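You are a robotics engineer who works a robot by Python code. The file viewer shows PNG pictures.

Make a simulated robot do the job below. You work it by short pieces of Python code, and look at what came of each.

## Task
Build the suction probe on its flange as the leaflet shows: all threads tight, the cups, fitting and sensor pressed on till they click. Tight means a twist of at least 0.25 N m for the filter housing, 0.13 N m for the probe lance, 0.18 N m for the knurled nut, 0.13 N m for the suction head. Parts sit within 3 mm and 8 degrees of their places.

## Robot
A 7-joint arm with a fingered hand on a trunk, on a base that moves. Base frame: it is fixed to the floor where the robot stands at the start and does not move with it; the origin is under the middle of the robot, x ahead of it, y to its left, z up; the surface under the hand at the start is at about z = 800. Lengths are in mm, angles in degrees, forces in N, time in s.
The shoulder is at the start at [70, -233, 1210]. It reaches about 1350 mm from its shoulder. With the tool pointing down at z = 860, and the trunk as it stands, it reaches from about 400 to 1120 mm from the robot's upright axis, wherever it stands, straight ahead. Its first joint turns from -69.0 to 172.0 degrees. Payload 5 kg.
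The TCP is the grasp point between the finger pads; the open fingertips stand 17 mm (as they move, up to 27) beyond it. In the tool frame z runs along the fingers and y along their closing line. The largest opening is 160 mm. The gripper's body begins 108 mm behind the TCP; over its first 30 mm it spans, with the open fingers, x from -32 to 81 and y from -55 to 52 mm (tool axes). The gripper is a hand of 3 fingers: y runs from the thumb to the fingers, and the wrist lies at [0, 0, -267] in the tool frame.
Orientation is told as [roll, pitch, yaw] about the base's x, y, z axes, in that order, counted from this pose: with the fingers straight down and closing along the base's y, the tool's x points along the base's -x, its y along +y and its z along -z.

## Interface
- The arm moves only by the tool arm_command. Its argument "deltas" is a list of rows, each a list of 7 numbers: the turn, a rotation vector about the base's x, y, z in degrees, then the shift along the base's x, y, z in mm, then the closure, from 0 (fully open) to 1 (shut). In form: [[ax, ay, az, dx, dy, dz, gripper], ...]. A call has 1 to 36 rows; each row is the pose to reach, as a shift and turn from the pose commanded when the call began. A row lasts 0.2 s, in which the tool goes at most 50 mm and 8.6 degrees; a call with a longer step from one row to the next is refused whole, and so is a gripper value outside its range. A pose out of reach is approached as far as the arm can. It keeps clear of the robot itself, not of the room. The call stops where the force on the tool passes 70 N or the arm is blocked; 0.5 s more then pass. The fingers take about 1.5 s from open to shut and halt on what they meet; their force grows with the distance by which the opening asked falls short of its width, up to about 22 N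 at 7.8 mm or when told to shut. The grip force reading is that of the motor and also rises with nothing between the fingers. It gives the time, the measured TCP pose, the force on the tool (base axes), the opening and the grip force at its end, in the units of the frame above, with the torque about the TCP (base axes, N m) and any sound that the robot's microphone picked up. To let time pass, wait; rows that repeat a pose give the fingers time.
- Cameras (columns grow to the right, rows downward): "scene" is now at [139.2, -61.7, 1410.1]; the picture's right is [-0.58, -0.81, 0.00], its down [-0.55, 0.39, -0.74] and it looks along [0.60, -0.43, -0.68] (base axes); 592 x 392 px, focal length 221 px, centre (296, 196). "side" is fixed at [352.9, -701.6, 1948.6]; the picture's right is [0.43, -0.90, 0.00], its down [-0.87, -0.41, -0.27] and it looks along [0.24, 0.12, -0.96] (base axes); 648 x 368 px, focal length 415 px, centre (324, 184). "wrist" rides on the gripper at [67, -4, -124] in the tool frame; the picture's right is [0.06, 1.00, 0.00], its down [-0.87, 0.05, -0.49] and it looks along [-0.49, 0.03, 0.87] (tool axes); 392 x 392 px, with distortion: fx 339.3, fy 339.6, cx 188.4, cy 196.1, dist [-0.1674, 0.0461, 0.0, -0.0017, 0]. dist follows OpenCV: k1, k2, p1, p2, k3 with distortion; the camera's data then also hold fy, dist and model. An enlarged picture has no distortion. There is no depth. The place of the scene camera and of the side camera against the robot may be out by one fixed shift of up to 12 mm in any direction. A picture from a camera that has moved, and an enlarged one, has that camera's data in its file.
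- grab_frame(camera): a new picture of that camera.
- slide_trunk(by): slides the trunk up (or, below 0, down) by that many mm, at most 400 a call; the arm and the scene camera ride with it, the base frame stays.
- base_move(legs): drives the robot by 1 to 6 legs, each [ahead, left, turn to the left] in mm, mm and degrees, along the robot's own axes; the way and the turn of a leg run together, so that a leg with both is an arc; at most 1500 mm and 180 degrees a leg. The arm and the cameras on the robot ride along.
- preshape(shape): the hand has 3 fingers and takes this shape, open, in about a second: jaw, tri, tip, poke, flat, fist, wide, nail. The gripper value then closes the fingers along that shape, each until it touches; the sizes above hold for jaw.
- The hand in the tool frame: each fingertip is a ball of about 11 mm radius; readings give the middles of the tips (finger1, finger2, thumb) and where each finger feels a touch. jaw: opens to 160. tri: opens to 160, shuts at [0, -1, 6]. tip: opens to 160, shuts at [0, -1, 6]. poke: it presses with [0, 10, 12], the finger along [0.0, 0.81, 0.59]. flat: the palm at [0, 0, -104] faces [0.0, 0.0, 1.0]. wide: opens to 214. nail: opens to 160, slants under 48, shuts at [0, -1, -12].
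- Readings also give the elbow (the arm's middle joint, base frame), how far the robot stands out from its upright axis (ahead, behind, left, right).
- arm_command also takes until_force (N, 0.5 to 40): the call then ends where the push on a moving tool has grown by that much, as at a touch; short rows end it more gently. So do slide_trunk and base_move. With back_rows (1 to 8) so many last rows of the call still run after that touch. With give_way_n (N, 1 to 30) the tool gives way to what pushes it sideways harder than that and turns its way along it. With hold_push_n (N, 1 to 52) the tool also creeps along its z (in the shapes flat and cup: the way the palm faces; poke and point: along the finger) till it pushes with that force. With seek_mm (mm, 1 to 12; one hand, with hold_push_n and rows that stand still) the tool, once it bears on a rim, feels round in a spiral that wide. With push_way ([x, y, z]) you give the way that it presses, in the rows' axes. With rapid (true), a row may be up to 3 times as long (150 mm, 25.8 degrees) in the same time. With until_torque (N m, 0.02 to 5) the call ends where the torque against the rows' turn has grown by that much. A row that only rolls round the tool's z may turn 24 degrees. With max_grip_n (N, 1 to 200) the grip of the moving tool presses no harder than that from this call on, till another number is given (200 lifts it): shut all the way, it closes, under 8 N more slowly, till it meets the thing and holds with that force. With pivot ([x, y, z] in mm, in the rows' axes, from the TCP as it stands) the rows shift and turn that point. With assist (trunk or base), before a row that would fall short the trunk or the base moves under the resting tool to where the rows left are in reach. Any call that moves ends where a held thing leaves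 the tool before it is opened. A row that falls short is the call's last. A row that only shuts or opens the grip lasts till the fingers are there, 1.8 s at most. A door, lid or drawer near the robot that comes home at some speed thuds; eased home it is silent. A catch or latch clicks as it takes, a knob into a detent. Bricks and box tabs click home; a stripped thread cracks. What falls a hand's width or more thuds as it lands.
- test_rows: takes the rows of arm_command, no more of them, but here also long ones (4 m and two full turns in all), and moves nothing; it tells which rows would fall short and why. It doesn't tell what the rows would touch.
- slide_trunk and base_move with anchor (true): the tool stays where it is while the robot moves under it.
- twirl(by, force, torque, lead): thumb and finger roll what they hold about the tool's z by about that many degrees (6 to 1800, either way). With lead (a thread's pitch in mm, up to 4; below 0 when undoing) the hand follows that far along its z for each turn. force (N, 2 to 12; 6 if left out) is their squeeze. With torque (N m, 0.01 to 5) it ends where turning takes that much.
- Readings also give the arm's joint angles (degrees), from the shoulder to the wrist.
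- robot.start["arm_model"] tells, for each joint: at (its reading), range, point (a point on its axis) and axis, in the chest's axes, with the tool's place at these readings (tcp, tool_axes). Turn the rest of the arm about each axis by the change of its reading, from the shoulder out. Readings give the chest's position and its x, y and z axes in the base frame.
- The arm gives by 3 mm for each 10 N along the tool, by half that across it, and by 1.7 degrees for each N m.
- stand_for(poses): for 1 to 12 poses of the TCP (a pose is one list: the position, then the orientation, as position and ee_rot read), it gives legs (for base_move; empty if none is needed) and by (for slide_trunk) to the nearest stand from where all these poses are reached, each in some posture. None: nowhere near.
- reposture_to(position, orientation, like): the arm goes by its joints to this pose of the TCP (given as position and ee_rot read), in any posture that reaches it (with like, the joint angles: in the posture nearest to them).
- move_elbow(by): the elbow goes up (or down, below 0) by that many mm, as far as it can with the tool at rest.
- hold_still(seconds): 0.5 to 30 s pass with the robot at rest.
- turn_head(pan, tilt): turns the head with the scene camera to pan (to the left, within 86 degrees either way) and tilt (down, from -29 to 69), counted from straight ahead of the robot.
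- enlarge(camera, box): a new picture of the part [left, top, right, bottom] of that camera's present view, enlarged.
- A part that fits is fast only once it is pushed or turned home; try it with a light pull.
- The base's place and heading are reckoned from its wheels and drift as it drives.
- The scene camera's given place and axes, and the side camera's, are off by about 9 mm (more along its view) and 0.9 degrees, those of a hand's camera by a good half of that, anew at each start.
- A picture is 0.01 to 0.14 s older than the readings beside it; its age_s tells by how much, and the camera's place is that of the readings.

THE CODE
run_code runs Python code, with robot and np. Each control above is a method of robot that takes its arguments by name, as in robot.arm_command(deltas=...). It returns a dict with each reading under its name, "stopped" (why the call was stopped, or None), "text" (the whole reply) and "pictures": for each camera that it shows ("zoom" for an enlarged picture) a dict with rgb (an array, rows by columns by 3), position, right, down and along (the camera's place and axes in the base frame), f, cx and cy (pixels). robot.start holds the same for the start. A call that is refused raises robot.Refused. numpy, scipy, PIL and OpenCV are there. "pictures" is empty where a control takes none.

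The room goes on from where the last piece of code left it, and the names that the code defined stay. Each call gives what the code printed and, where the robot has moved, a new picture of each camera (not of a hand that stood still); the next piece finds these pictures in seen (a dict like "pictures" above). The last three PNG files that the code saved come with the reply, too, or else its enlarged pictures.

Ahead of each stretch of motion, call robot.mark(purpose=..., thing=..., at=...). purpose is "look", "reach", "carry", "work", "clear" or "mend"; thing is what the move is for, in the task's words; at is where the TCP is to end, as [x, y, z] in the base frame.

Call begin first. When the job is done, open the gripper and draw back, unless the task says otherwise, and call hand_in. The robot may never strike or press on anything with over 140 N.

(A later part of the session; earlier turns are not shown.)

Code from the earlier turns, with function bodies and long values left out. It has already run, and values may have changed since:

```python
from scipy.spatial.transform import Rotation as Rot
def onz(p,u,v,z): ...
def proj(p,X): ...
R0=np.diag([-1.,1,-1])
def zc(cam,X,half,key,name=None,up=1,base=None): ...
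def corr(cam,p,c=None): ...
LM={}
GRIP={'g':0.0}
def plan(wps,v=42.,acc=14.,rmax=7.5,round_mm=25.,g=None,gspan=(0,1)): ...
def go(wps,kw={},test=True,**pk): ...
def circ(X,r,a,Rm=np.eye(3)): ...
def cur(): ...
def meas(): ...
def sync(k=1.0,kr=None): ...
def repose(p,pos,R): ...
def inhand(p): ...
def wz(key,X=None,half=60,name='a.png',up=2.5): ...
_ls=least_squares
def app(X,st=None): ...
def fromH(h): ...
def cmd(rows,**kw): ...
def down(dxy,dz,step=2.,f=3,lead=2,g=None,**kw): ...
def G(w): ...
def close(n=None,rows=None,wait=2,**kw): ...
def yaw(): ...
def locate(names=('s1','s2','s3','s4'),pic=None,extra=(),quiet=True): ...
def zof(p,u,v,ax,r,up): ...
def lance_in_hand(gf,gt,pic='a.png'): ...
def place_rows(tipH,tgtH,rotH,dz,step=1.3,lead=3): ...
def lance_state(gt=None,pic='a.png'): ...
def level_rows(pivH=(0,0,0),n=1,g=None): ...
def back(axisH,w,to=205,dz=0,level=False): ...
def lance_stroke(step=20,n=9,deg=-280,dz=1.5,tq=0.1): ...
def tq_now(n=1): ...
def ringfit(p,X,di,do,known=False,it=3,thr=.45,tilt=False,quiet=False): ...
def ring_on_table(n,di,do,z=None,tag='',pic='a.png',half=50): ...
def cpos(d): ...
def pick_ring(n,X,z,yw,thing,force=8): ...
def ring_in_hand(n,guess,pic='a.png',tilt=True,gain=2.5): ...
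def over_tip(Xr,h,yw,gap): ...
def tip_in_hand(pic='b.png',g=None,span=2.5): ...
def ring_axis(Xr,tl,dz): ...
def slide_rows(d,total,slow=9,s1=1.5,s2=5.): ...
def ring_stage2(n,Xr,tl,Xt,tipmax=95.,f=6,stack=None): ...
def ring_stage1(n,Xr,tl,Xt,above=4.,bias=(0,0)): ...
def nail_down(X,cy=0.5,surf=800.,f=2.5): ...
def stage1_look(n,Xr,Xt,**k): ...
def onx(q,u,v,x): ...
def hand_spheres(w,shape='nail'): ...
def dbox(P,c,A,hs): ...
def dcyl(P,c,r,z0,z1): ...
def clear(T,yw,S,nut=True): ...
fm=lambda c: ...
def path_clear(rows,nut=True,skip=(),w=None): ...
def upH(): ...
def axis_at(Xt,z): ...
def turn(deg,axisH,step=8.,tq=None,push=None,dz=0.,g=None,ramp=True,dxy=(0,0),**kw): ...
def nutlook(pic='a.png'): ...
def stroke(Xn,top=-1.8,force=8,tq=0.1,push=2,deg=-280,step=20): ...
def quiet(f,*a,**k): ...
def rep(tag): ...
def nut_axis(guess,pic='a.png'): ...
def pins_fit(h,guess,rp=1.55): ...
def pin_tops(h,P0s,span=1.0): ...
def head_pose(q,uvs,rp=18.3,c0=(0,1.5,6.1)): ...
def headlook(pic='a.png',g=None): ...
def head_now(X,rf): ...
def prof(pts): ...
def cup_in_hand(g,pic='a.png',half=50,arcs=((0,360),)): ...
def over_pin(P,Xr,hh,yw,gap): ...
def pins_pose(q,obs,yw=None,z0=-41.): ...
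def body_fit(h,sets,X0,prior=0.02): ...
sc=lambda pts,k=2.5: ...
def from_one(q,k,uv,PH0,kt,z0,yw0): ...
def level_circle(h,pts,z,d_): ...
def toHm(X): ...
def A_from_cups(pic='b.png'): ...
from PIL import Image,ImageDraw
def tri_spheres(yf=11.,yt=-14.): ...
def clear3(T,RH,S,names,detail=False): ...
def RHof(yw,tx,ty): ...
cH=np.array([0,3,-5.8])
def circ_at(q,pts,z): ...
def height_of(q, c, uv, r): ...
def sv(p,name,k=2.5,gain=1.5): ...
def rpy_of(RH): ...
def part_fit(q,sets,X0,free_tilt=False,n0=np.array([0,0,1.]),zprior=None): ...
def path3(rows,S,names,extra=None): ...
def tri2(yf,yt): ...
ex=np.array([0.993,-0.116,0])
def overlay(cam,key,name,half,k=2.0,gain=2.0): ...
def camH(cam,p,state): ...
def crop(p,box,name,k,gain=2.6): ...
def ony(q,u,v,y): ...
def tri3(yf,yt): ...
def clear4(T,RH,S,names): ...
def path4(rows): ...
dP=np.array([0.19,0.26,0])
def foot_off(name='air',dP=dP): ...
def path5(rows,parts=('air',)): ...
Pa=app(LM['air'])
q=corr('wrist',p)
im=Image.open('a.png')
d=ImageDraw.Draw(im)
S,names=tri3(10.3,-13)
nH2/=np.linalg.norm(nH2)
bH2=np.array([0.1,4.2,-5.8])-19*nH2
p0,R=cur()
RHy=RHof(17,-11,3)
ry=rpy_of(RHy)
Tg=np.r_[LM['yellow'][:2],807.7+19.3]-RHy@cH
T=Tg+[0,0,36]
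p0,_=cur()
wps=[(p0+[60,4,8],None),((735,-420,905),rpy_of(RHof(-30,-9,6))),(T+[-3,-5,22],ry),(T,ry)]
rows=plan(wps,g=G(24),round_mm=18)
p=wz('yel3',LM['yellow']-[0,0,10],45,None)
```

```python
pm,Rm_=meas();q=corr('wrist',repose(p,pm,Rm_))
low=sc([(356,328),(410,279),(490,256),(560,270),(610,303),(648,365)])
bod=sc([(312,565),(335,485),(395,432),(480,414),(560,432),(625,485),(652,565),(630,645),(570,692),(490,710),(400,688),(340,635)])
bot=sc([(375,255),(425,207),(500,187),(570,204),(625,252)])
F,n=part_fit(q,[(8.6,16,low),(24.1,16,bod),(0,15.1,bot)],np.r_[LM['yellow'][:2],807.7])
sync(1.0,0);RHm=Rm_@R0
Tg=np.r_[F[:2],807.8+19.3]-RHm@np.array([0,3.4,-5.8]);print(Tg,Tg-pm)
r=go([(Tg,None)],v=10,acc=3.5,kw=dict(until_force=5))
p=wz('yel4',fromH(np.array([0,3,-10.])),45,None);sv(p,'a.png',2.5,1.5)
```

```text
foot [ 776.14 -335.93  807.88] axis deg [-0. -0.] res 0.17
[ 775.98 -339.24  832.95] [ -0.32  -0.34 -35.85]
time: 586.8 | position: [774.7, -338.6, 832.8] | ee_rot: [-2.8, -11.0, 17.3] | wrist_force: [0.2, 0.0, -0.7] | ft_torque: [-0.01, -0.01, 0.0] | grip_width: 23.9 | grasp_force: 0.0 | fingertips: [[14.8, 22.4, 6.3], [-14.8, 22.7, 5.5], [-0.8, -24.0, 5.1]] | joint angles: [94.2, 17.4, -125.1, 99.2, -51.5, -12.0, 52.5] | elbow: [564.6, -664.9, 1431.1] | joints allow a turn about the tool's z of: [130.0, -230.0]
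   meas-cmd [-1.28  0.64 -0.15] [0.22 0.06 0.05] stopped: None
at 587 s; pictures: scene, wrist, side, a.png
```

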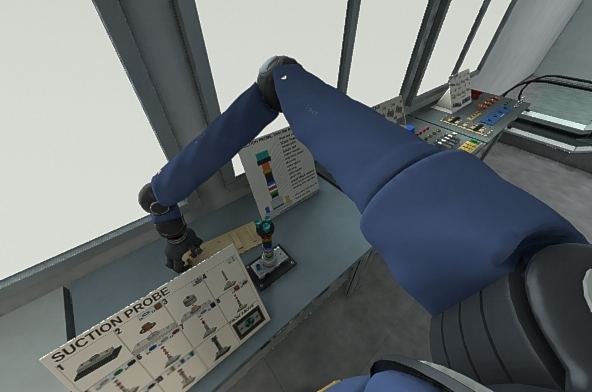

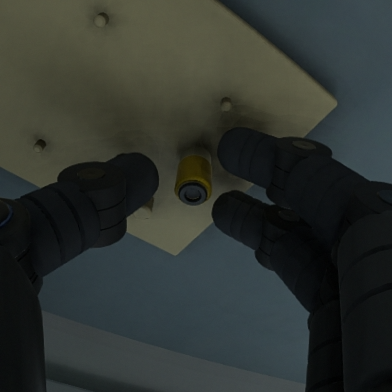

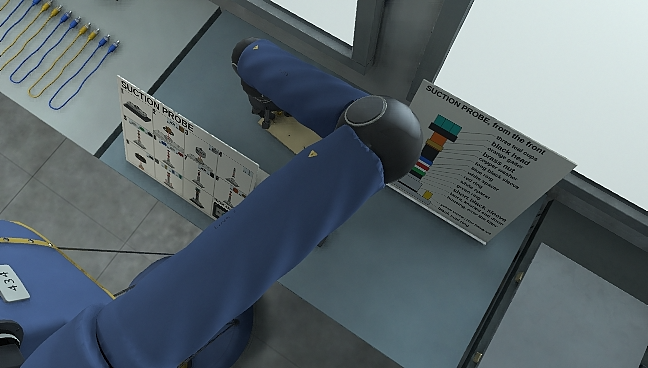

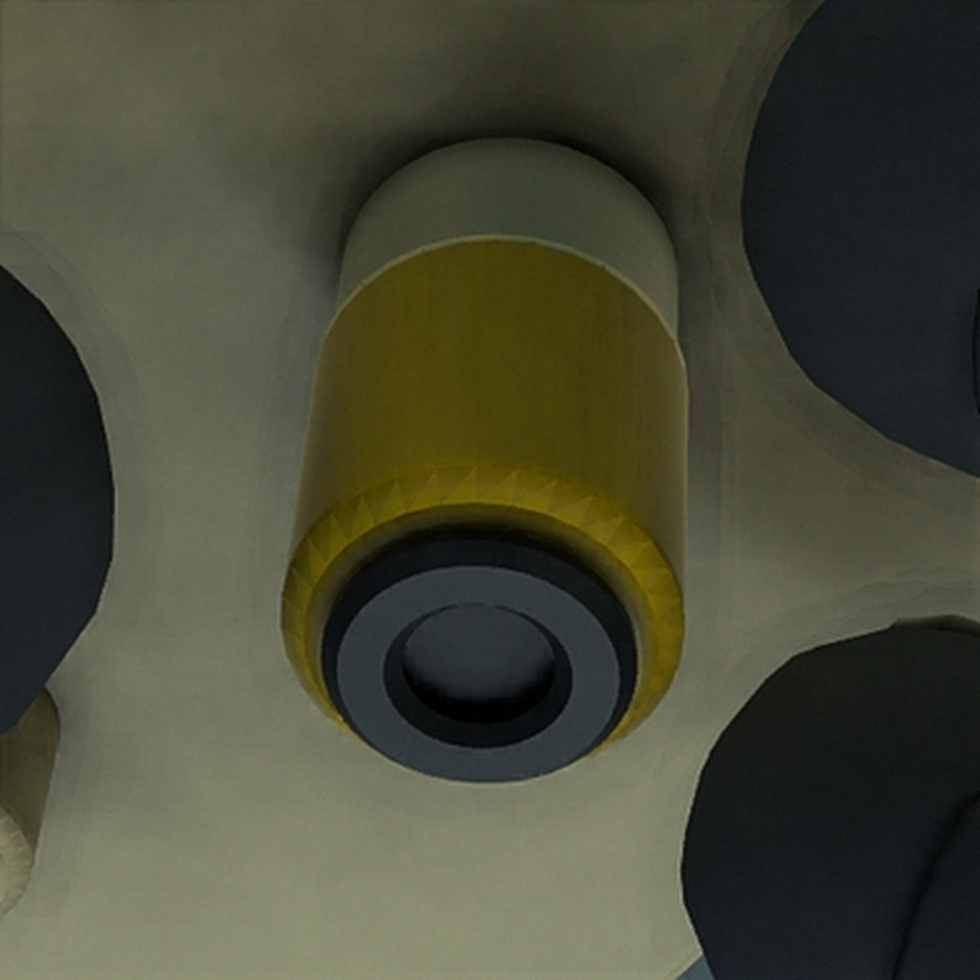

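```python
h=inhand(p);q=corr('wrist',h)
low=sc([(336,315),(370,277),(430,245),(500,235),(570,250),(630,283),(678,345)])
bod=sc([(281,615),(300,545),(370,485),(480,459),(590,487),(660,548),(685,625),(660,700),(610,745),(340,725),(300,680)])
bot=sc([(350,228),(410,163),(505,138),(600,162),(660,215)])
u=upH();u/=np.linalg.norm(u)
F,n=part_fit(q,[(8.6,16,low),(24.1,16,bod),(0,15.1,bot)],np.array([-3,4,-24.]),n0=u)
t=(-5.8-F[2])/n[2];c=F+n*t;print('axis at ball height',c,'height',t)
assert abs(c[0])<0.9 and 2.2<c[1]<4.8 and t<20.3
r=close(8,wait=3)
robot.mark(purpose='carry',thing='yellow sensor',at=[541,-593,862])
if all(t is not None and t!='-' for t in r['touch']):
    r=cmd([[0,0,0,0,0,z,1.0] for z in (2,6,11,16)],until_force=6)
p=wz('yel5',fromH(np.array([0,3,-10.])),45,None);sv(p,'a.png',2.5,1.8)
```

```text
foot [ -2.21   3.99 -26.73] axis deg [11.   -2.64] res 0.11
axis at ball height [ 1.88  3.01 -5.8 ] height 21.350527322788057
Traceback (most recent call last):
  File "code252", line 8, in <module>
    assert abs(c[0])<0.9 and 2.2<c[1]<4.8 and t<20.3
           ^^^^^^^^^^^^^^^^^^^^^^^^^^^^^^^^^^^^^^^^^
AssertionError
at 587 s; pictures: none, as the robot has not moved
```

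```python
pm,Rm_=meas();print('by kinematics',R0@Rm_.T@(np.array([776.14,-335.93,807.85])-pm))
F,n=part_fit(q,[(8.6,16,low),(24.1,16,bod),(0,15.1,bot)],np.array([-3,4,-24.]),n0=u,zprior=(-24.7,0.25))
t=(-5.8-F[2])/n[2];c=F+n*t;print('axis at ball height',c,'height',t)
d=Rm_@R0@(F+n*18.8-np.array([0,3.3,-5.8]));print(d)
robot.mark(purpose='reach',thing='yellow sensor',at=list(np.round(pm+d,1)))
r=cmd([[0,0,0,*(d*k),GRIP['g']] for k in (0.6,1)])
p=wz('yel4',fromH(np.array([0,3,-10.])),45,None);sv(p,'a.png',2.5,1.5)
```

```text
by kinematics [ -2.63   3.34 -24.77]
foot [ -2.54   3.96 -25.99] axis deg [10.99 -2.64] res 0.32
axis at ball height [ 1.42  3.01 -5.8 ] height 20.599329015695982
[ 1.41  0.13 -1.52]
time: 587.4 | position: [776.1, -339.5, 832.4] | ee_rot: [-2.8, -11.1, 17.3] | wrist_force: [0.5, 1.0, 0.0] | ft_torque: [0.03, 0.02, -0.01] | grip_width: 23.9 | grasp_force: 0.1 | fingertips: [[14.8, 22.4, 6.3], [-14.8, 22.7, 5.5], [-0.8, -24.0, 5.1]] | touch: [[20.8, 21.2, 18.7], -, -] | joint angles: [94.0, 17.4, -125.1, 98.9, -51.4, -12.0, 52.3] | elbow: [563.5, -663.8, 1428.0] | joints allow a turn about the tool's z of: [130.0, -230.0]
   meas-cmd [-1.29 -0.38  0.97] [ 0.25 -0.03  0.05] stopped: None
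at 587 s; pictures: scene, wrist, side, a.png
```

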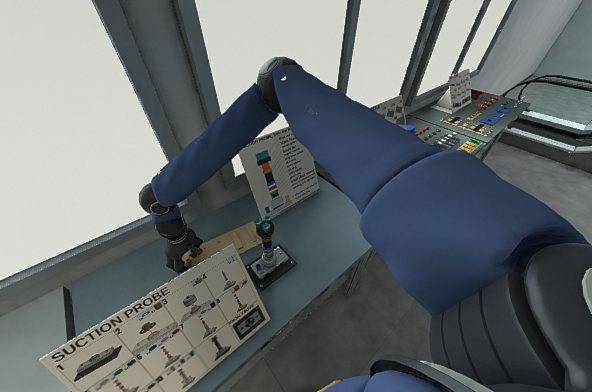

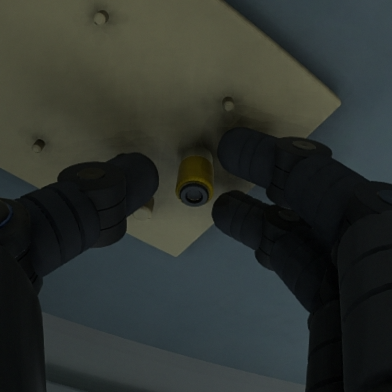

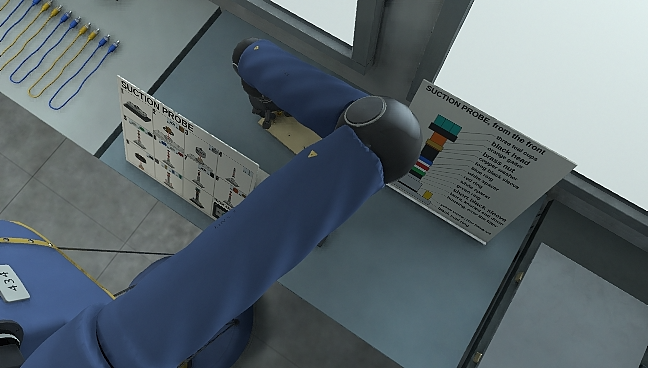

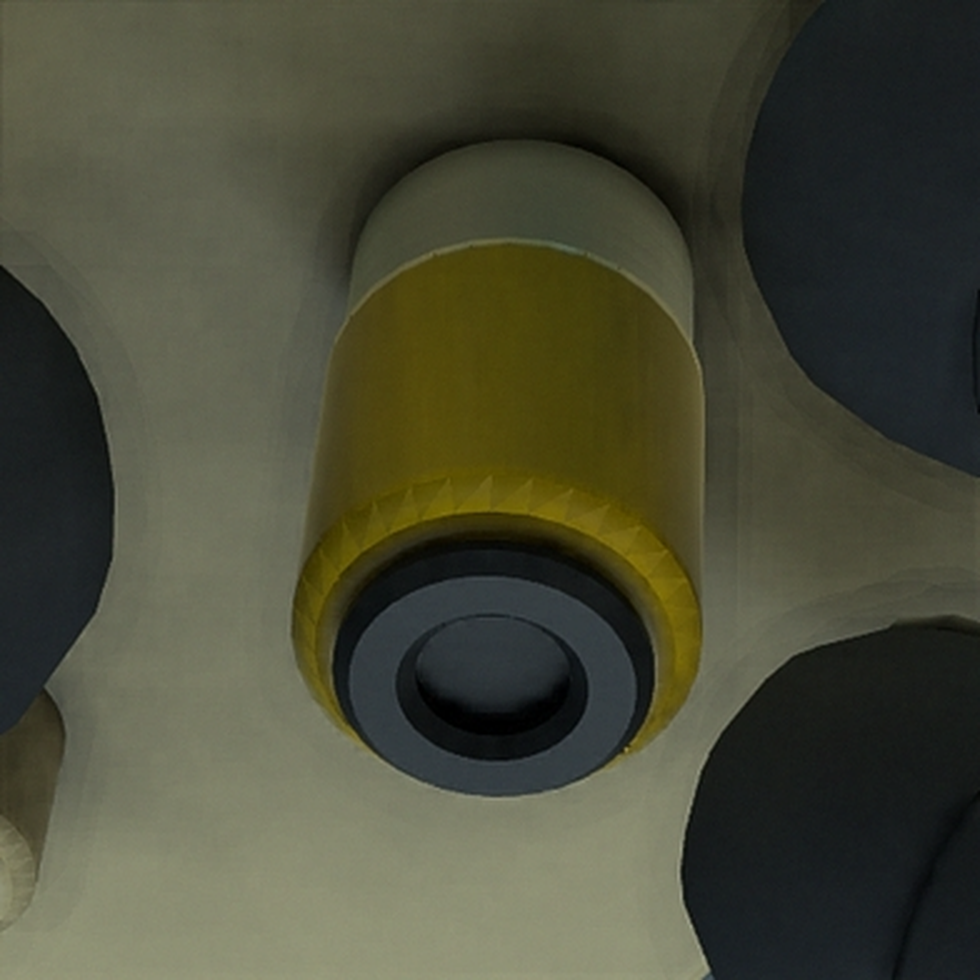

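```python
r=close(8,[[0,0,0,0.2,0,0.6,GRIP['g']]],wait=3)
robot.mark(purpose='carry',thing='yellow sensor',at=[541,-593,862])
if all(t is not None and t!='-' for t in r['touch']):
    r=cmd([[0,0,0,0,0,z,1.0] for z in (2,6,11,16)],until_force=6)
p=wz('yel5',fromH(np.array([0,3,-10.])),45,None);sv(p,'a.png',2.5,1.8)
```

```text
time: 589.0 | position: [776.6, -338.7, 831.7] | ee_rot: [-2.8, -11.1, 17.3] | wrist_force: [-0.2, -0.4, -0.2] | mean force: [-0.34, 0.07, -0.11] | ft_torque: [-0.02, -0.04, 0.02] | grip_width: 3.7 | grasp_force: 6.4 | fingertips: [[15.4, 12.6, 6.5], [-15.2, 13.3, 6.9], [-0.4, -12.8, 5.0]] | touch: [[7.7, 7.8, 6.6], [-7.3, 8.0, 4.9], [0.0, -2.7, 5.5]] | joint angles: [94.0, 17.4, -125.1, 99.0, -51.5, -11.9, 52.3] | elbow: [564.7, -666.2, 1432.0] | joints allow a turn about the tool's z of: [130.0, -230.0]
   meas-cmd [-0.99  0.42 -0.33] [ 0.25 -0.03  0.05] stopped: None
time: 590.4 | position: [777.6, -339.3, 847.6] | ee_rot: [-2.7, -11.2, 17.8] | wrist_force: [0.0, 0.6, -0.7] | ft_torque: [0.04, 0.01, 0.0] | grip_width: 3.5 | grasp_force: 8.2 | fingertips: [[15.4, 12.6, 6.5], [-15.2, 11.6, 6.2], [-0.2, -12.2, 5.0]] | touch: [[7.7, 8.6, 6.3], [-8.5, 8.4, 5.0], [-0.1, -3.0, 4.9]] | joint angles: [95.6, 17.6, -125.0, 100.0, -51.8, -11.0, 52.6] | elbow: [564.5, -668.0, 1443.7] | joints allow a turn about the tool's z of: [130.0, -230.0]
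   meas-cmd [ 0.01 -0.18 -0.43] [ 0.38 -0.1   0.57] stopped: None
at 590 s; pictures: scene, wrist, side, a.png
```

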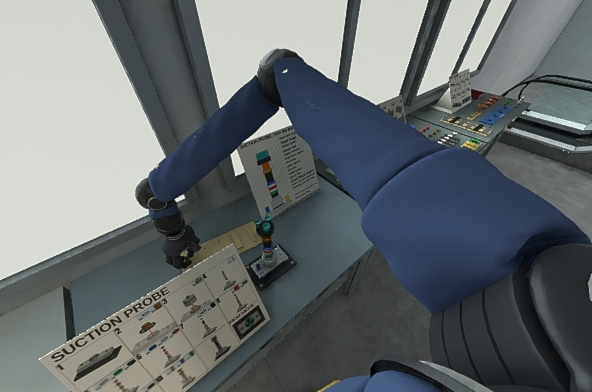

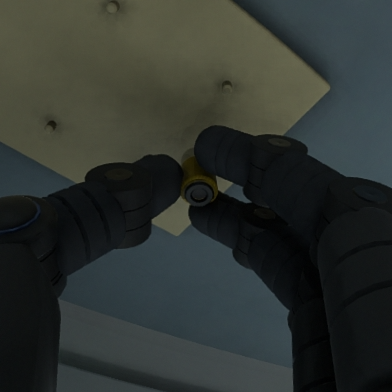

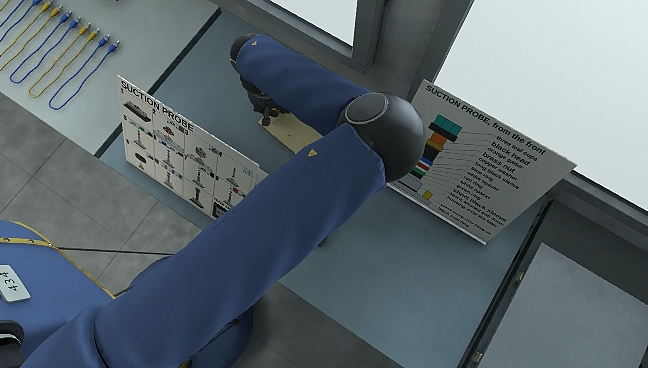

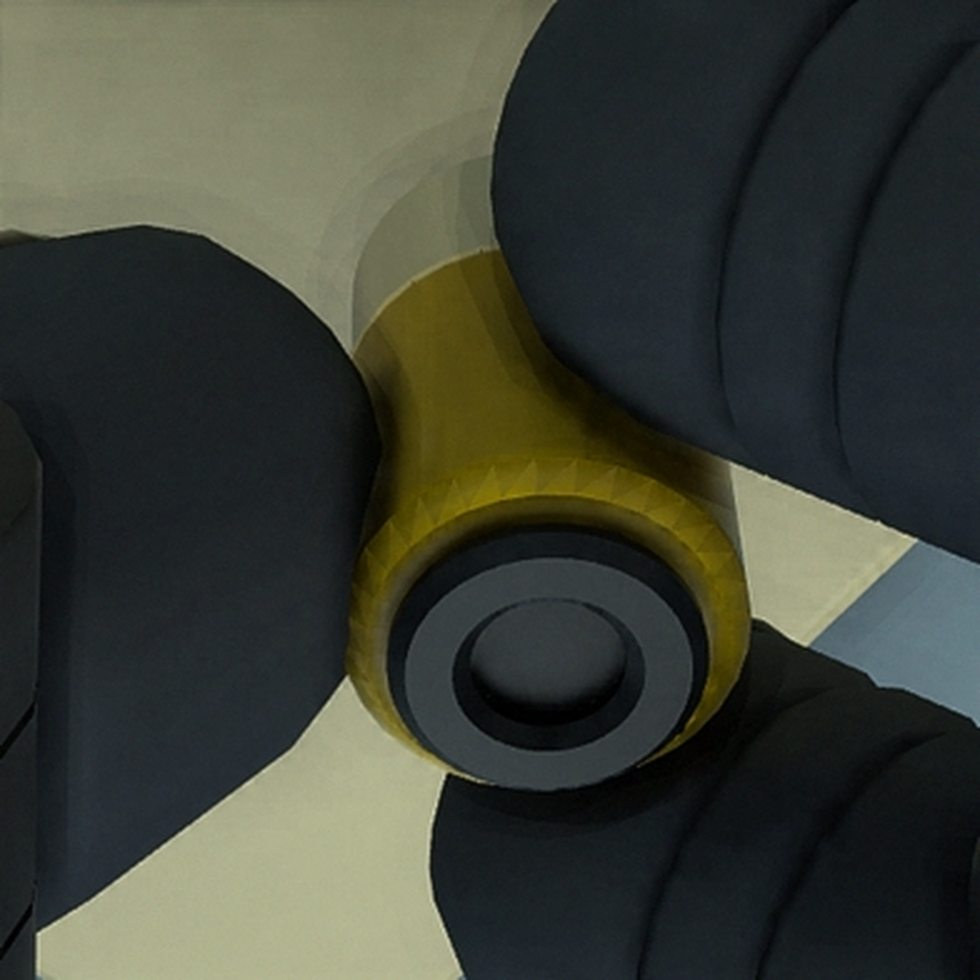

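```python
h=inhand(p);q=corr('wrist',h)
low=sc([(356,345),(380,308),(413,281),(450,260),(495,249)])
bod=sc([(350,600),(370,535),(420,485),(490,459),(550,453),(630,468),(700,510),(742,575),(750,630),(730,700),(680,750),(430,767),(375,725),(348,675)])
bot=sc([(353,290),(365,245),(400,199),(445,169),(490,155)])
topp=sc([(404,672),(440,592),(548,557),(655,592),(693,672),(655,755),(548,791),(440,752)])
u=upH();u/=np.linalg.norm(u);print('up',np.degrees(u[:2]))
F,n=part_fit(q,[(8.6,16,low),(24.1,16,bod),(0,15.1,bot),(27.3,11.0,topp)],np.array([-3,4,-24.]),True,n0=u)
t=(-5.8-F[2])/n[2];print('axis at ball height',F+n*t,'height',t)
botH=F.copy();nH=n.copy();S,names=tri3(12,-12.3)
for yw in (108,113):
  for tx,ty in ((-11,0),(-12,0),(-13,0),(-12,1.5),(-13,1.5)):
    RH=RHof(yw,tx,ty);print(yw,tx,ty,'lean %.1f'%np.degrees(np.arccos((RH@nH)[2])),[{k:round(float(v),1) for k,v in clear4(np.r_[LM['sens'][:2],zf]-RH@botH,RH,S,names).items() if k!='leaf'} for zf in (837,841,848.5)],clear3(np.r_[LM['sens'][:2],837]-RH@botH,RH,S,names)['block'])
```

```text
up [11.19 -2.53]
foot [ -2.6    4.59 -23.33] axis deg [7.25 1.2 ] res 0.4
axis at ball height [-0.36  4.96 -5.8 ] height 17.674244516806393
108 -11 0 lean 3.9 [{'hous': 5.1, 'probe': 17.5, 'box': 3.9}, {'hous': 5.1, 'probe': 15.9, 'box': 0.6}, {'hous': 5.1, 'probe': 13.5, 'box': -2.4}] (3.7, 'fing')
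108 -12 0 lean 4.9 [{'hous': 5.3, 'probe': 18.0, 'box': 5.4}, {'hous': 5.3, 'probe': 16.0, 'box': 2.4}, {'hous': 5.3, 'probe': 13.7, 'box': 0.7}] (3.5, 'fing')
108 -13 0 lean 5.8 [{'hous': 5.6, 'probe': 18.1, 'box': 7.3}, {'hous': 5.6, 'probe': 16.1, 'box': 5.1}, {'hous': 5.6, 'probe': 13.9, 'box': 3.7}] (3.2, 'fing')
108 -12 1.5 lean 5.4 [{'hous': 5.7, 'probe': 18.3, 'box': 6.0}, {'hous': 5.7, 'probe': 16.4, 'box': 3.6}, {'hous': 5.7, 'probe': 14.0, 'box': 2.2}] (3.3, 'fing')
108 -13 1.5 lean 6.3 [{'hous': 5.9, 'probe': 18.4, 'box': 8.2}, {'hous': 5.9, 'probe': 16.5, 'box': 6.4}, {'hous': 5.9, 'probe': 14.3, 'box': 5.1}] (3.0, 'fing')
113 -11 0 lean 3.9 [{'hous': 6.4, 'probe': 16.0, 'box': 3.6}, {'hous': 6.4, 'probe': 14.9, 'box': 0.4}, {'hous': 6.4, 'probe': 13.3, 'box': -2.9}] (3.7, 'fing')
113 -12 0 lean 4.9 [{'hous': 6.6, 'probe': 17.9, 'box': 5.0}, {'hous': 6.6, 'probe': 16.8, 'box': 1.8}, {'hous': 6.6, 'probe': 15.0, 'box': -0.0}] (3.5, 'fing')
113 -13 0 lean 5.8 [{'hous': 6.9, 'probe': 18.3, 'box': 6.7}, {'hous': 6.9, 'probe': 17.3, 'box': 4.4}, {'hous': 6.9, 'probe': 15.2, 'box': 2.9}] (3.2, 'fing')
113 -12 1.5 lean 5.4 [{'hous': 7.0, 'probe': 17.6, 'box': 5.9}, {'hous': 7.0, 'probe': 16.7, 'box': 3.5}, {'hous': 7.0, 'probe': 15.4, 'box': 2.1}] (3.3, 'fing')
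113 -13 1.5 lean 6.3 [{'hous': 7.2, 'probe': 18.1, 'box': 7.9}, {'hous': 7.2, 'probe': 17.2, 'box': 6.1}, {'hous': 7.2, 'probe': 15.6, 'box': 4.9}] (3.0, 'fing')
at 590 s; pictures: none, as the robot has not moved
```

```python
RHs=RHof(110,-13,1);rs=rpy_of(RHs);uu=np.array([0.116,0.993,0])
Th=np.r_[LM['sens'][:2],849.0]-RHs@botH;print(Th)
T1=Th-uu*14+ex*6+[0,0,3]
sync(0.6,0);p0,_=cur()
wps=[(p0+[-8,-22,35],None),((700,-520,905),rpy_of(RHof(62,-12,2))),((615,-630,893),rpy_of(RHof(103,-13,1))),(Th-uu*35+ex*30+[0,0,8],rs),(T1,rs)]
rows=plan(wps,round_mm=16,acc=11);w=path5(rows,());print(len(rows),w)
# the sensor's own foot against the block and the tray pegs
R=cur()[1];print([np.round(p0+r_[3:6]+Rot.from_rotvec(np.radians(r_[:3])).as_matrix()@R@R0@botH).tolist() for r_ in rows])
assert min(v[0] for v in w.values())>10
r=go(wps,round_mm=16,acc=11)
got=locate(('s1','s2','s3','s4'),'b.png',quiet=False)
dP0=np.zeros(3);print('offset',foot_off('sens',dP0))
p=wz('yel6',fromH(np.array([0,3,-10.])),45,None);sv(p,'a.png',2.5,1.8)
```

```text
[ 542.89 -595.02  872.39]
17 {'hous': (18.5, [547.0, -610.0, 875.0]), 'probe': (24.8, [651.0, -584.0, 898.0]), 'box': (18.4, [547.0, -610.0, 875.0]), 'leaf': (109.1, [749.0, -407.0, 889.0]), 'block': (21.1, [547.0, -610.0, 875.0])}
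[[776.0, -341.0, 833.0], [772.0, -354.0, 850.0], [761.0, -377.0, 862.0], [749.0, -403.0, 866.0], [737.0, -430.0, 869.0], [725.0, -456.0, 873.0], [713.0, -482.0, 877.0], [701.0, -508.0, 880.0], [687.0, -530.0, 880.0], [671.0, -551.0, 878.0], [655.0, -571.0, 876.0], [639.0, -591.0, 874.0], [623.0, -612.0, 871.0], [599.0, -628.0, 866.0], [568.0, -628.0, 858.0], [550.0, -616.0, 854.0], [542.0, -608.0, 852.0]]
time: 594.2 | position: [545.4, -611.0, 875.0] | ee_rot: [-0.8, -13.2, 110.6] | wrist_force: [-0.3, 0.3, -0.3] | ft_torque: [0.0, -0.03, 0.0] | grip_width: 3.4 | grasp_force: 5.3 | fingertips: [[15.4, 12.6, 6.5], [-15.2, 11.6, 6.2], [0.6, -12.6, 3.9]] | touch: [[8.4, 8.1, 7.1], [-7.5, 7.4, 5.0], [1.0, -2.7, 4.5]] | joint angles: [97.9, 57.6, -125.5, 116.6, -55.9, 2.7, -65.4] | elbow: [295.7, -942.0, 1435.7] | joints allow a turn about the tool's z of: [240.0, -110.0]
   meas-cmd [-1.83 -1.38 -0.39] [0.11 0.27 0.53] stopped: None
s1 [ 1.42 -4.21  0.  ] 3.5 False
s2 [-1.95 -1.83  0.  ] 1.84 False
s3 [0.59 0.81 0.  ] 1.99 True
s4 [1.48 2.77 0.  ] 4.03 False
station [ 0.75 -0.44 -0.05  0.01  0.02  0.01] ['s3'] res 0.07289666286559775
offset [-3.76 15.26 -6.93]
at 594 s; pictures: scene, wrist, side, b.png, a.png
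```

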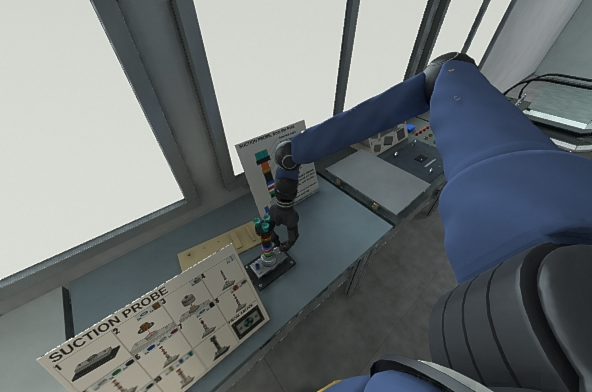

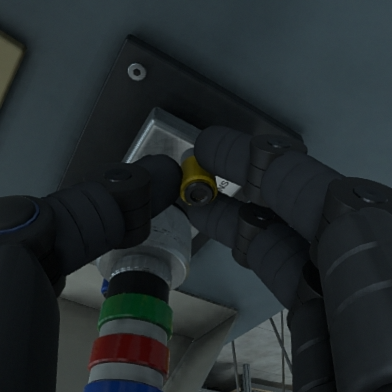

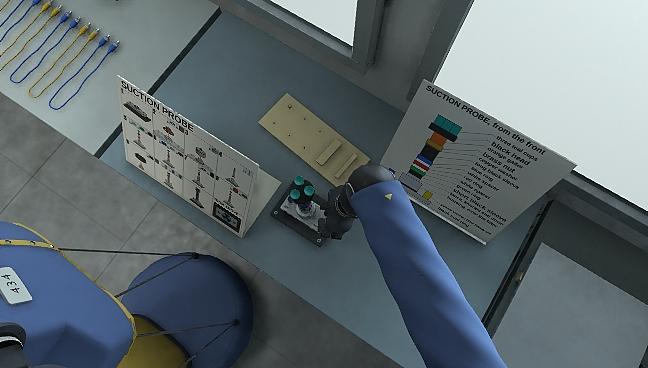

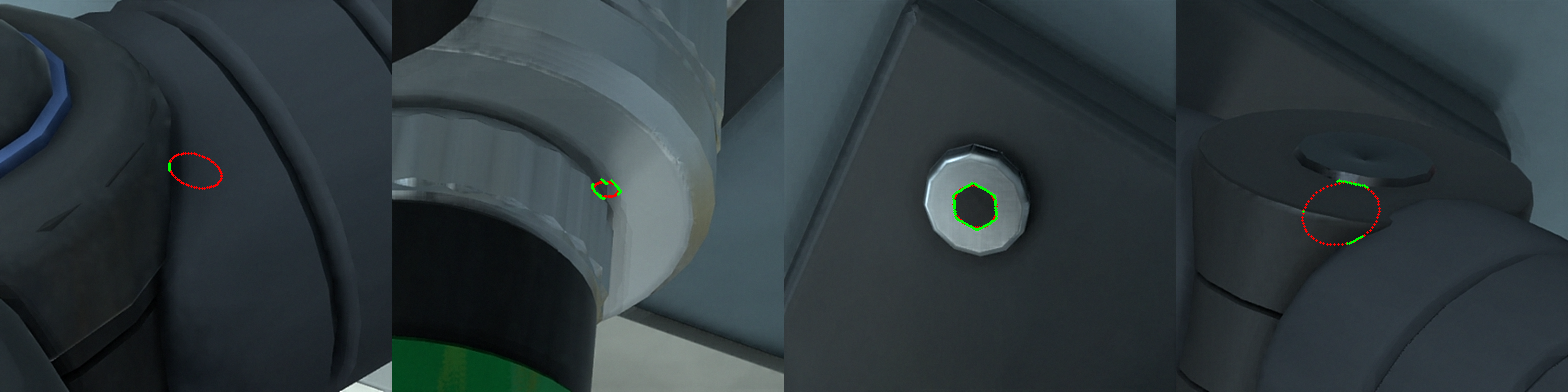

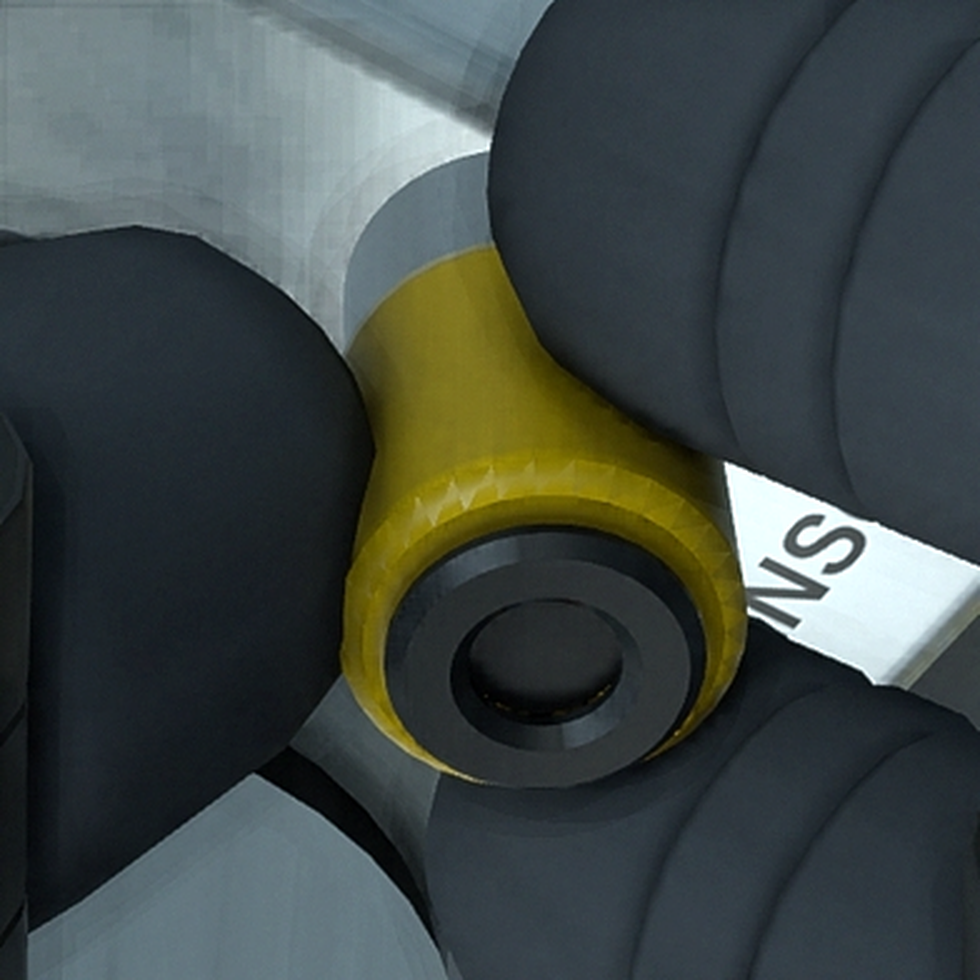

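```python
d=foot_off('sens',dP0)+[-0.5,-0.3,4.5];print(d)
p0,_=cur()
r=go([(p0+d,None)],v=5,acc=2.5,kw=dict(until_force=3.5))
got=locate(('s3','s4'),'b.png',quiet=False)
print('offset',foot_off('sens',dP0))
p=wz('yel7',fromH(np.array([0,3,-10.])),45,None);sv(p,'a.png',2.5,1.8)
```

```text
[-4.26 14.96 -2.43]
time: 595.5 | position: [542.5, -594.8, 874.6] | ee_rot: [-0.8, -13.2, 110.6] | wrist_force: [-0.3, 0.0, 0.4] | ft_torque: [0.01, 0.05, -0.02] | grip_width: 3.4 | grasp_force: 5.8 | fingertips: [[15.4, 12.6, 6.5], [-15.2, 11.6, 6.2], [0.6, -12.6, 3.9]] | touch: [[7.8, 7.7, 6.8], [-8.5, 7.6, 4.9], [1.8, -3.1, 4.9]] | joint angles: [97.3, 56.9, -125.0, 117.8, -55.8, 1.8, -63.7] | elbow: [303.5, -937.5, 1429.6] | joints allow a turn about the tool's z of: [240.0, -110.0]
   meas-cmd [-0.46 -0.15  1.64] [0.11 0.27 0.53] stopped: None
s3 [0.55 0.43 0.  ] 1.98 True
s4 [1.74 0.93 0.  ] 1.98 True
station [ 0.97  0.63 -2.03  0.02  0.1  -0.12] ['s3', 's4'] res 1.1309847752880462
offset [ 0.72  1.01 -6.66]
at 596 s; pictures: scene, wrist, side, b.png, a.png
```

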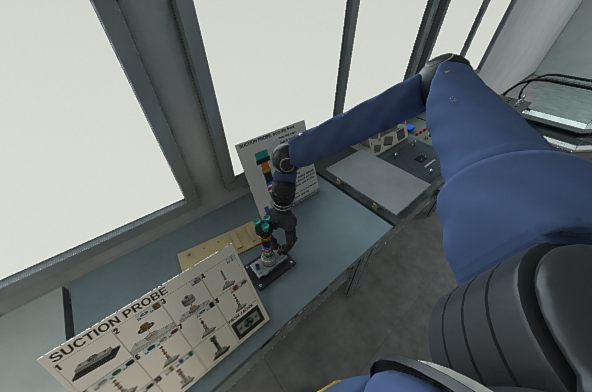

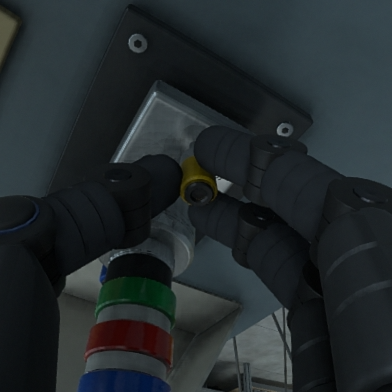

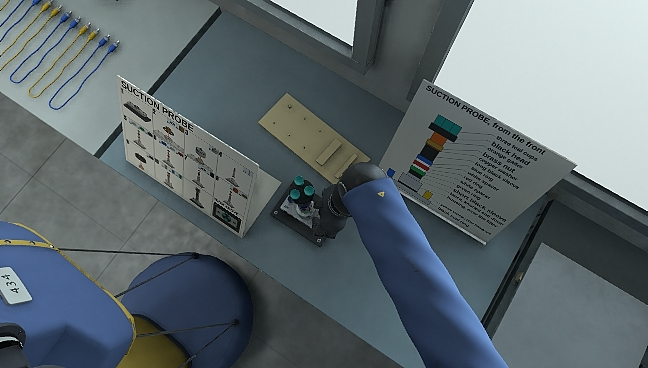

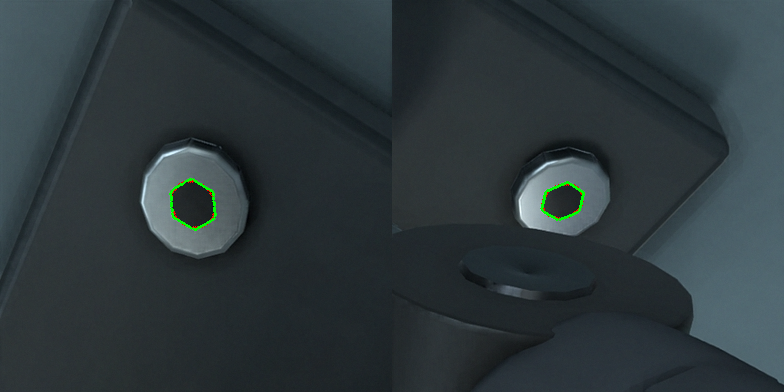

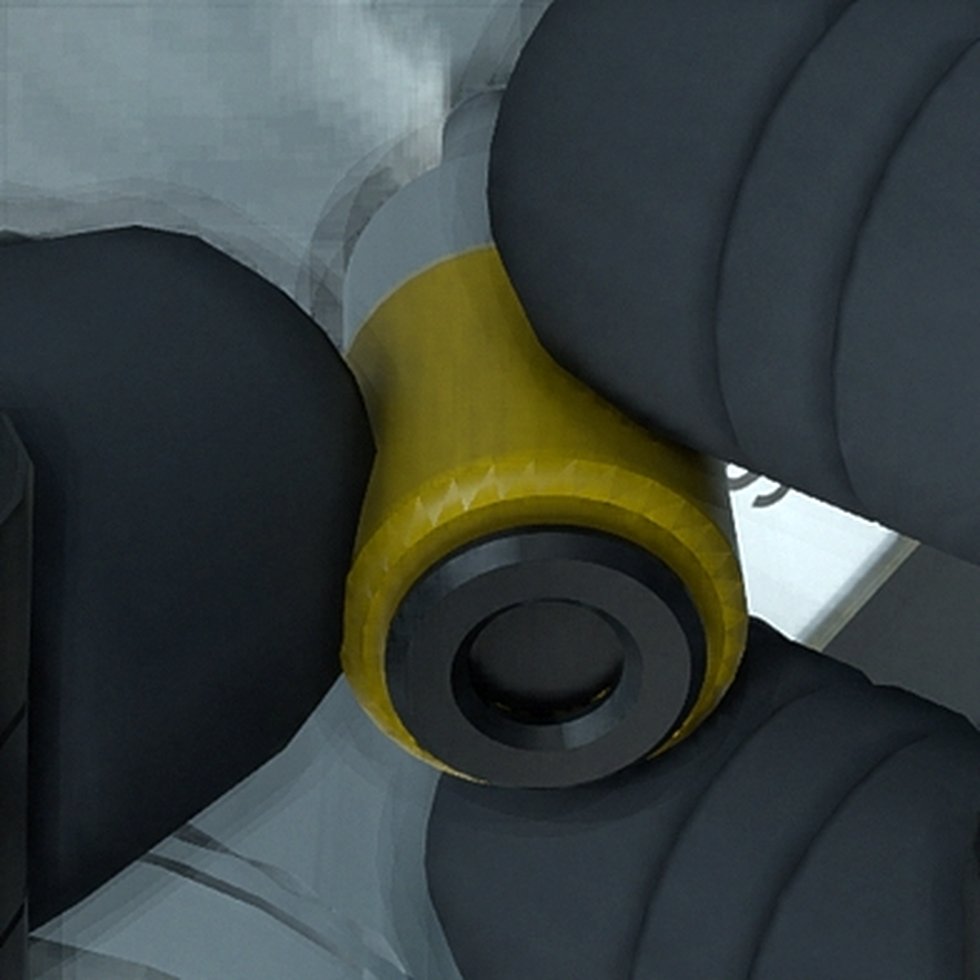

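```python
h=inhand(p);q=corr('wrist',h)
low=sc([(348,352),(375,308),(410,279),(450,257),(493,246)])
bod=sc([(345,600),(365,540),(420,482),(490,457),(550,452),(630,468),(697,510),(738,575),(747,630),(727,700),(675,750),(425,767),(370,722),(343,670)])
bot=sc([(343,290),(355,245),(388,198),(435,168),(488,152)])
topp=sc([(402,672),(438,592),(546,559),(653,592),(690,672),(653,753),(546,788),(438,750)])
u=upH();u/=np.linalg.norm(u)
F,n=part_fit(q,[(8.6,16,low),(24.1,16,bod),(0,15.1,bot),(27.3,11.0,topp)],np.array([-3,4,-24.]),True,n0=u)
F,n=part_fit(q,[(8.6,16,low),(24.1,16,bod),(0,15.1,bot),(27.3,11.0,topp)],np.array([-3,4,-24.]),True,n0=u,zprior=(-23.9,1.))
botH=F.copy();nH=n.copy()
Pa=app(LM['sens']);print(Pa,level_circle(p,sc([(442,140),(450,115),(470,97),(500,88)]),Pa[2]-8.2,6.2)[0]-Pa)
print('offset',foot_off('sens',dP0),'lean',np.degrees((cur()[1]@R0@nH)[:2]))
```

```text
foot [ -2.65   4.2  -23.39] axis deg [7.4  1.84] res 0.32
foot [ -2.45   4.19 -23.85] axis deg [7.49 1.93] res 0.29
[ 538.82 -592.51  842.91] [ 4.74 -0.99 -8.2 ]
offset [ 0.43  0.63 -6.2 ] lean [-0.88 -6.14]
at 596 s; pictures: none, as the robot has not moved
```

```python
q=corr('wrist',p);P=[onz(q,*uv,Pa[2]-8.2) for uv in sc([(442,140),(450,115),(470,97),(500,88)])]
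s=_ls(lambda x:[np.hypot(p_[0]-x[0],p_[1]-x[1])-3.1 for p_ in P],Pa[:2]);print(s.x-Pa[:2],s.fun)
im=Image.fromarray(np.clip(p['rgb']*1.8,0,255).astype('uint8')).resize((980,980),Image.LANCZOS);d=ImageDraw.Draw(im)
for u_,v_ in proj(q,circ(Pa+[0,0,-8.2],3.1,np.radians(np.arange(0,360,12))))*2.5: d.ellipse((u_-1,v_-1,u_+1,v_+1),fill=(0,255,0))
im.crop((330,30,630,330)).resize((900,900),Image.LANCZOS).save('a.png')
```

```text
[-0.46  0.81] [-0.01  0.01  0.01 -0.01]
at 596 s; pictures: a.png
```

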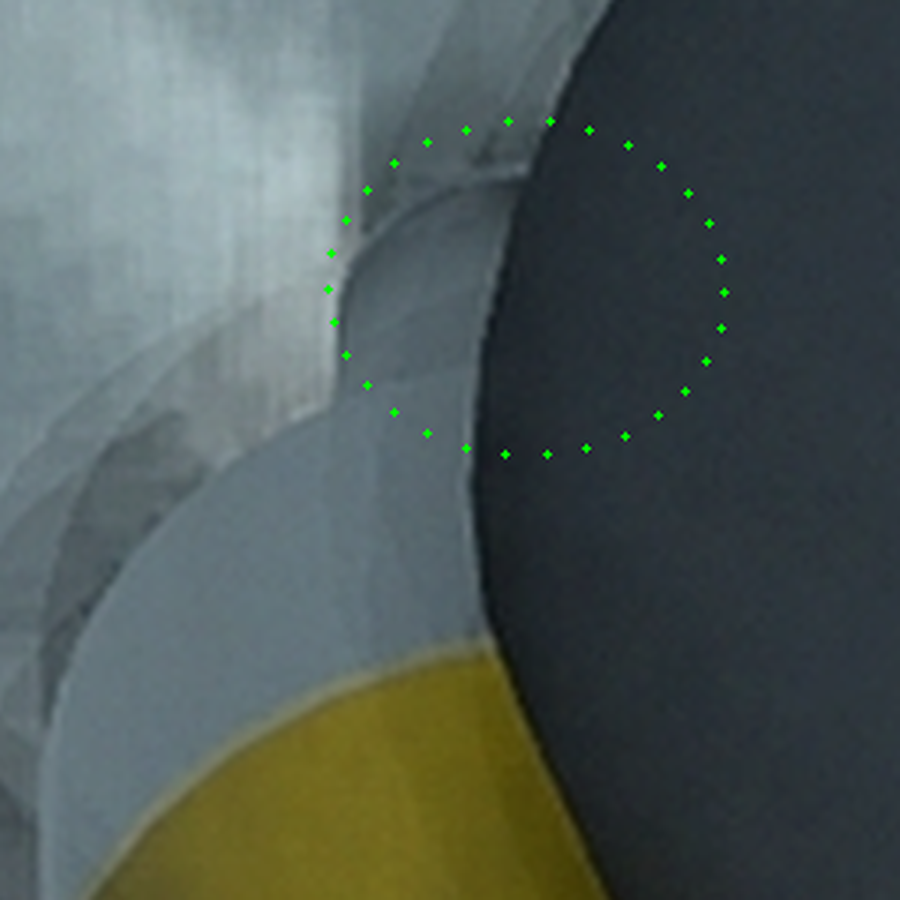

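```python
dPs=np.array([-0.25,0.45,0]);o=foot_off('sens',dPs);print(o)
robot.mark(purpose='work',thing='yellow sensor',at=[542.7,-593.7,861])
r=down((o[0]-0.2,o[1]),9.5,step=1,f=3)
got=locate(('s3','s4'),None,quiet=False)
print('offset',foot_off('sens',dPs))
p=wz('yel8',fromH(np.array([0,3,-10.])),45,None);sv(p,'a.png',2.5,1.8)
```

```text
[ 0.18  1.08 -6.2 ]
time: 597.9 | position: [543.7, -594.3, 863.6] | ee_rot: [-0.7, -13.2, 110.5] | wrist_force: [0.1, -1.7, -0.2] | ft_torque: [-0.08, 0.02, -0.01] | grip_width: 3.3 | grasp_force: 8.1 | fingertips: [[15.1, 12.8, 5.8], [-15.2, 11.6, 6.2], [0.2, -12.1, 3.9]] | touch: [[7.3, 8.1, 7.7], [-7.3, 7.7, 4.0], [1.7, -3.4, 5.1]] | joint angles: [96.2, 56.4, -125.0, 117.2, -55.2, 1.2, -63.9] | elbow: [307.1, -936.3, 1425.8] | joints allow a turn about the tool's z of: [240.0, -110.0]
   meas-cmd [ 0.76 -0.72  0.14] [0.08 0.36 0.46] stopped: None
s3 [0.18 0.66 0.  ] 1.99 True
s4 [0.95 1.19 0.  ] 2.02 False
station [ 0.37 -0.45 -0.14  0.01  0.01  0.  ] ['s3'] res 0.04005876007272491
offset [-0.42 -0.81  5.38]
at 598 s; pictures: scene, wrist, side, a.png
```

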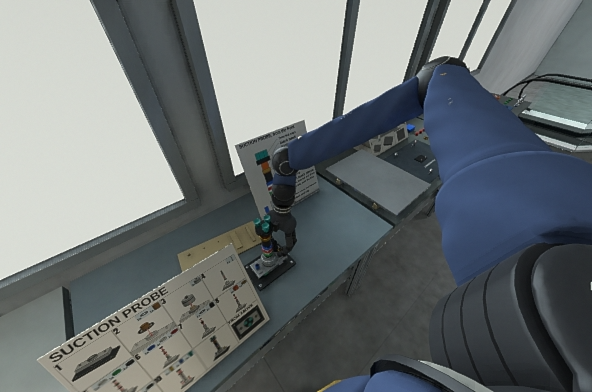

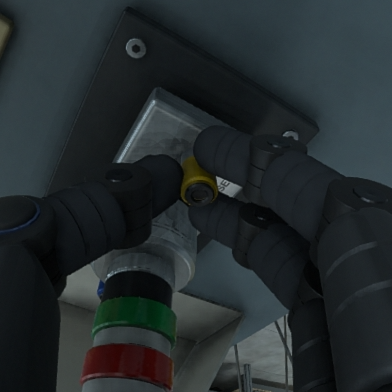

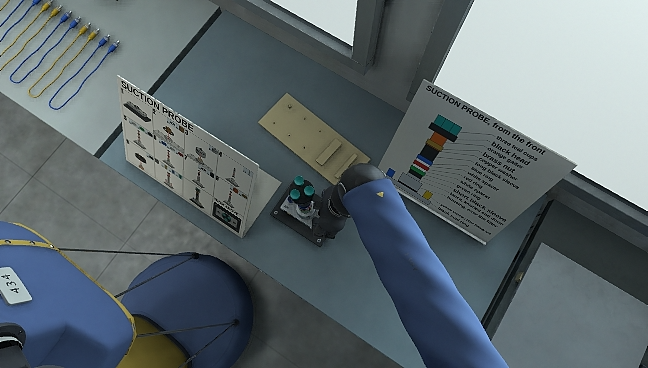

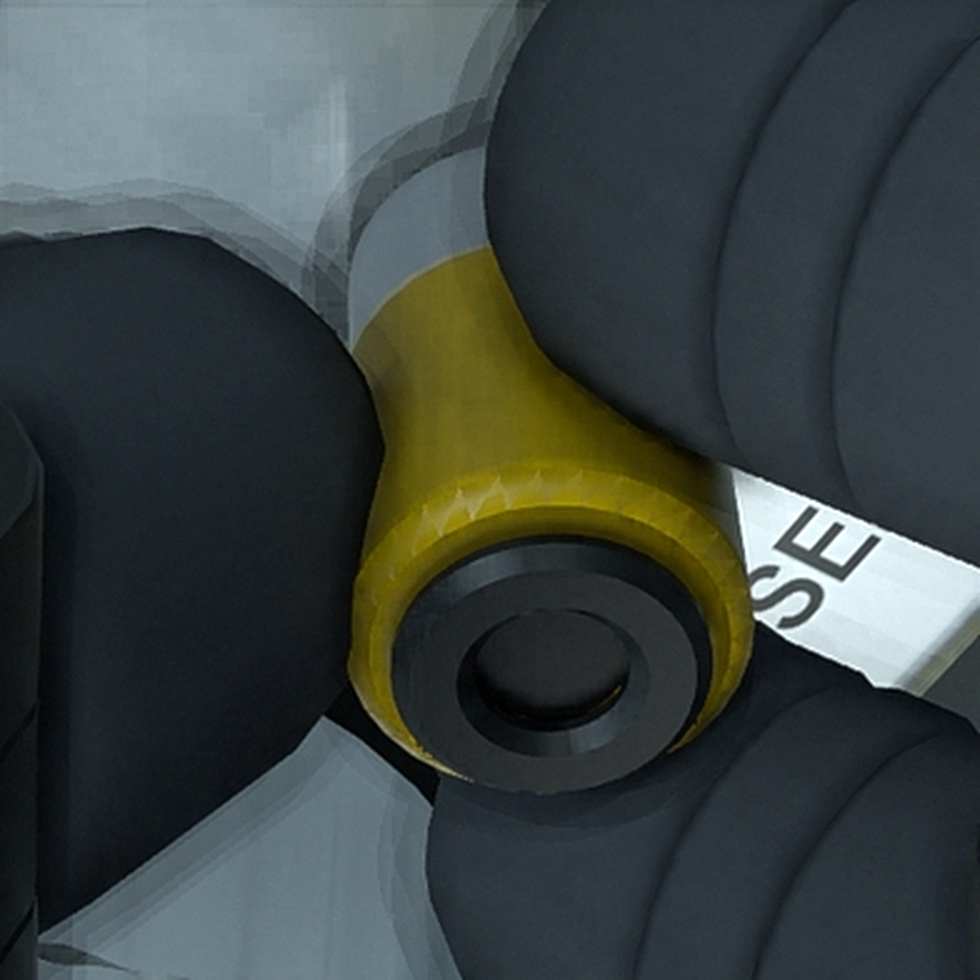

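```python
p0,R=cur();RHn=RHof(110,-11.7,0.3);rv=np.degrees(Rot.from_matrix(RHn@(R@R0).T).as_rotvec());print(rv)
piv=R@R0@(botH+nH*2.0)
rows=[]
for i in range(9):
    k=min(1,(i+1)/3);Rk=Rot.from_rotvec(np.radians(rv*k)).as_matrix()
    rows.append(np.r_[rv*k,piv-Rk@piv+np.array([-0.3,-0.2,0])*k+[0,0,-0.9*(i+1)],1.0])
r=cmd(rows,until_force=13,max_grip_n=10)
p=wz('yel9',fromH(np.array([0,3,-10.])),45,None);sv(p,'a.png',2.5,1.8)
```

```text
[-1.46  0.21  0.07]
time: 600.0 | position: [543.6, -592.5, 859.9] | ee_rot: [-0.2, -12.2, 110.6] | wrist_force: [0.1, 0.2, 10.9] | ft_torque: [-0.06, 0.04, -0.01] | grip_width: 4.5 | grasp_force: 9.6 | fingertips: [[15.1, 12.8, 5.8], [-14.9, 10.8, 4.9], [0.2, -12.1, 3.9]] | touch: [[7.2, 8.6, 7.1], [-8.1, 7.9, 3.4], [-0.6, -3.1, 4.7]] | joint angles: [95.9, 55.6, -125.0, 117.0, -55.8, 0.3, -63.3] | elbow: [315.5, -933.6, 1423.6] | joints allow a turn about the tool's z of: [240.0, -110.0] | heard: snap
   meas-cmd [0.88 0.71 4.53] [0.43 0.27 0.59] stopped: None
at 600 s; pictures: scene, wrist, side, a.png
```

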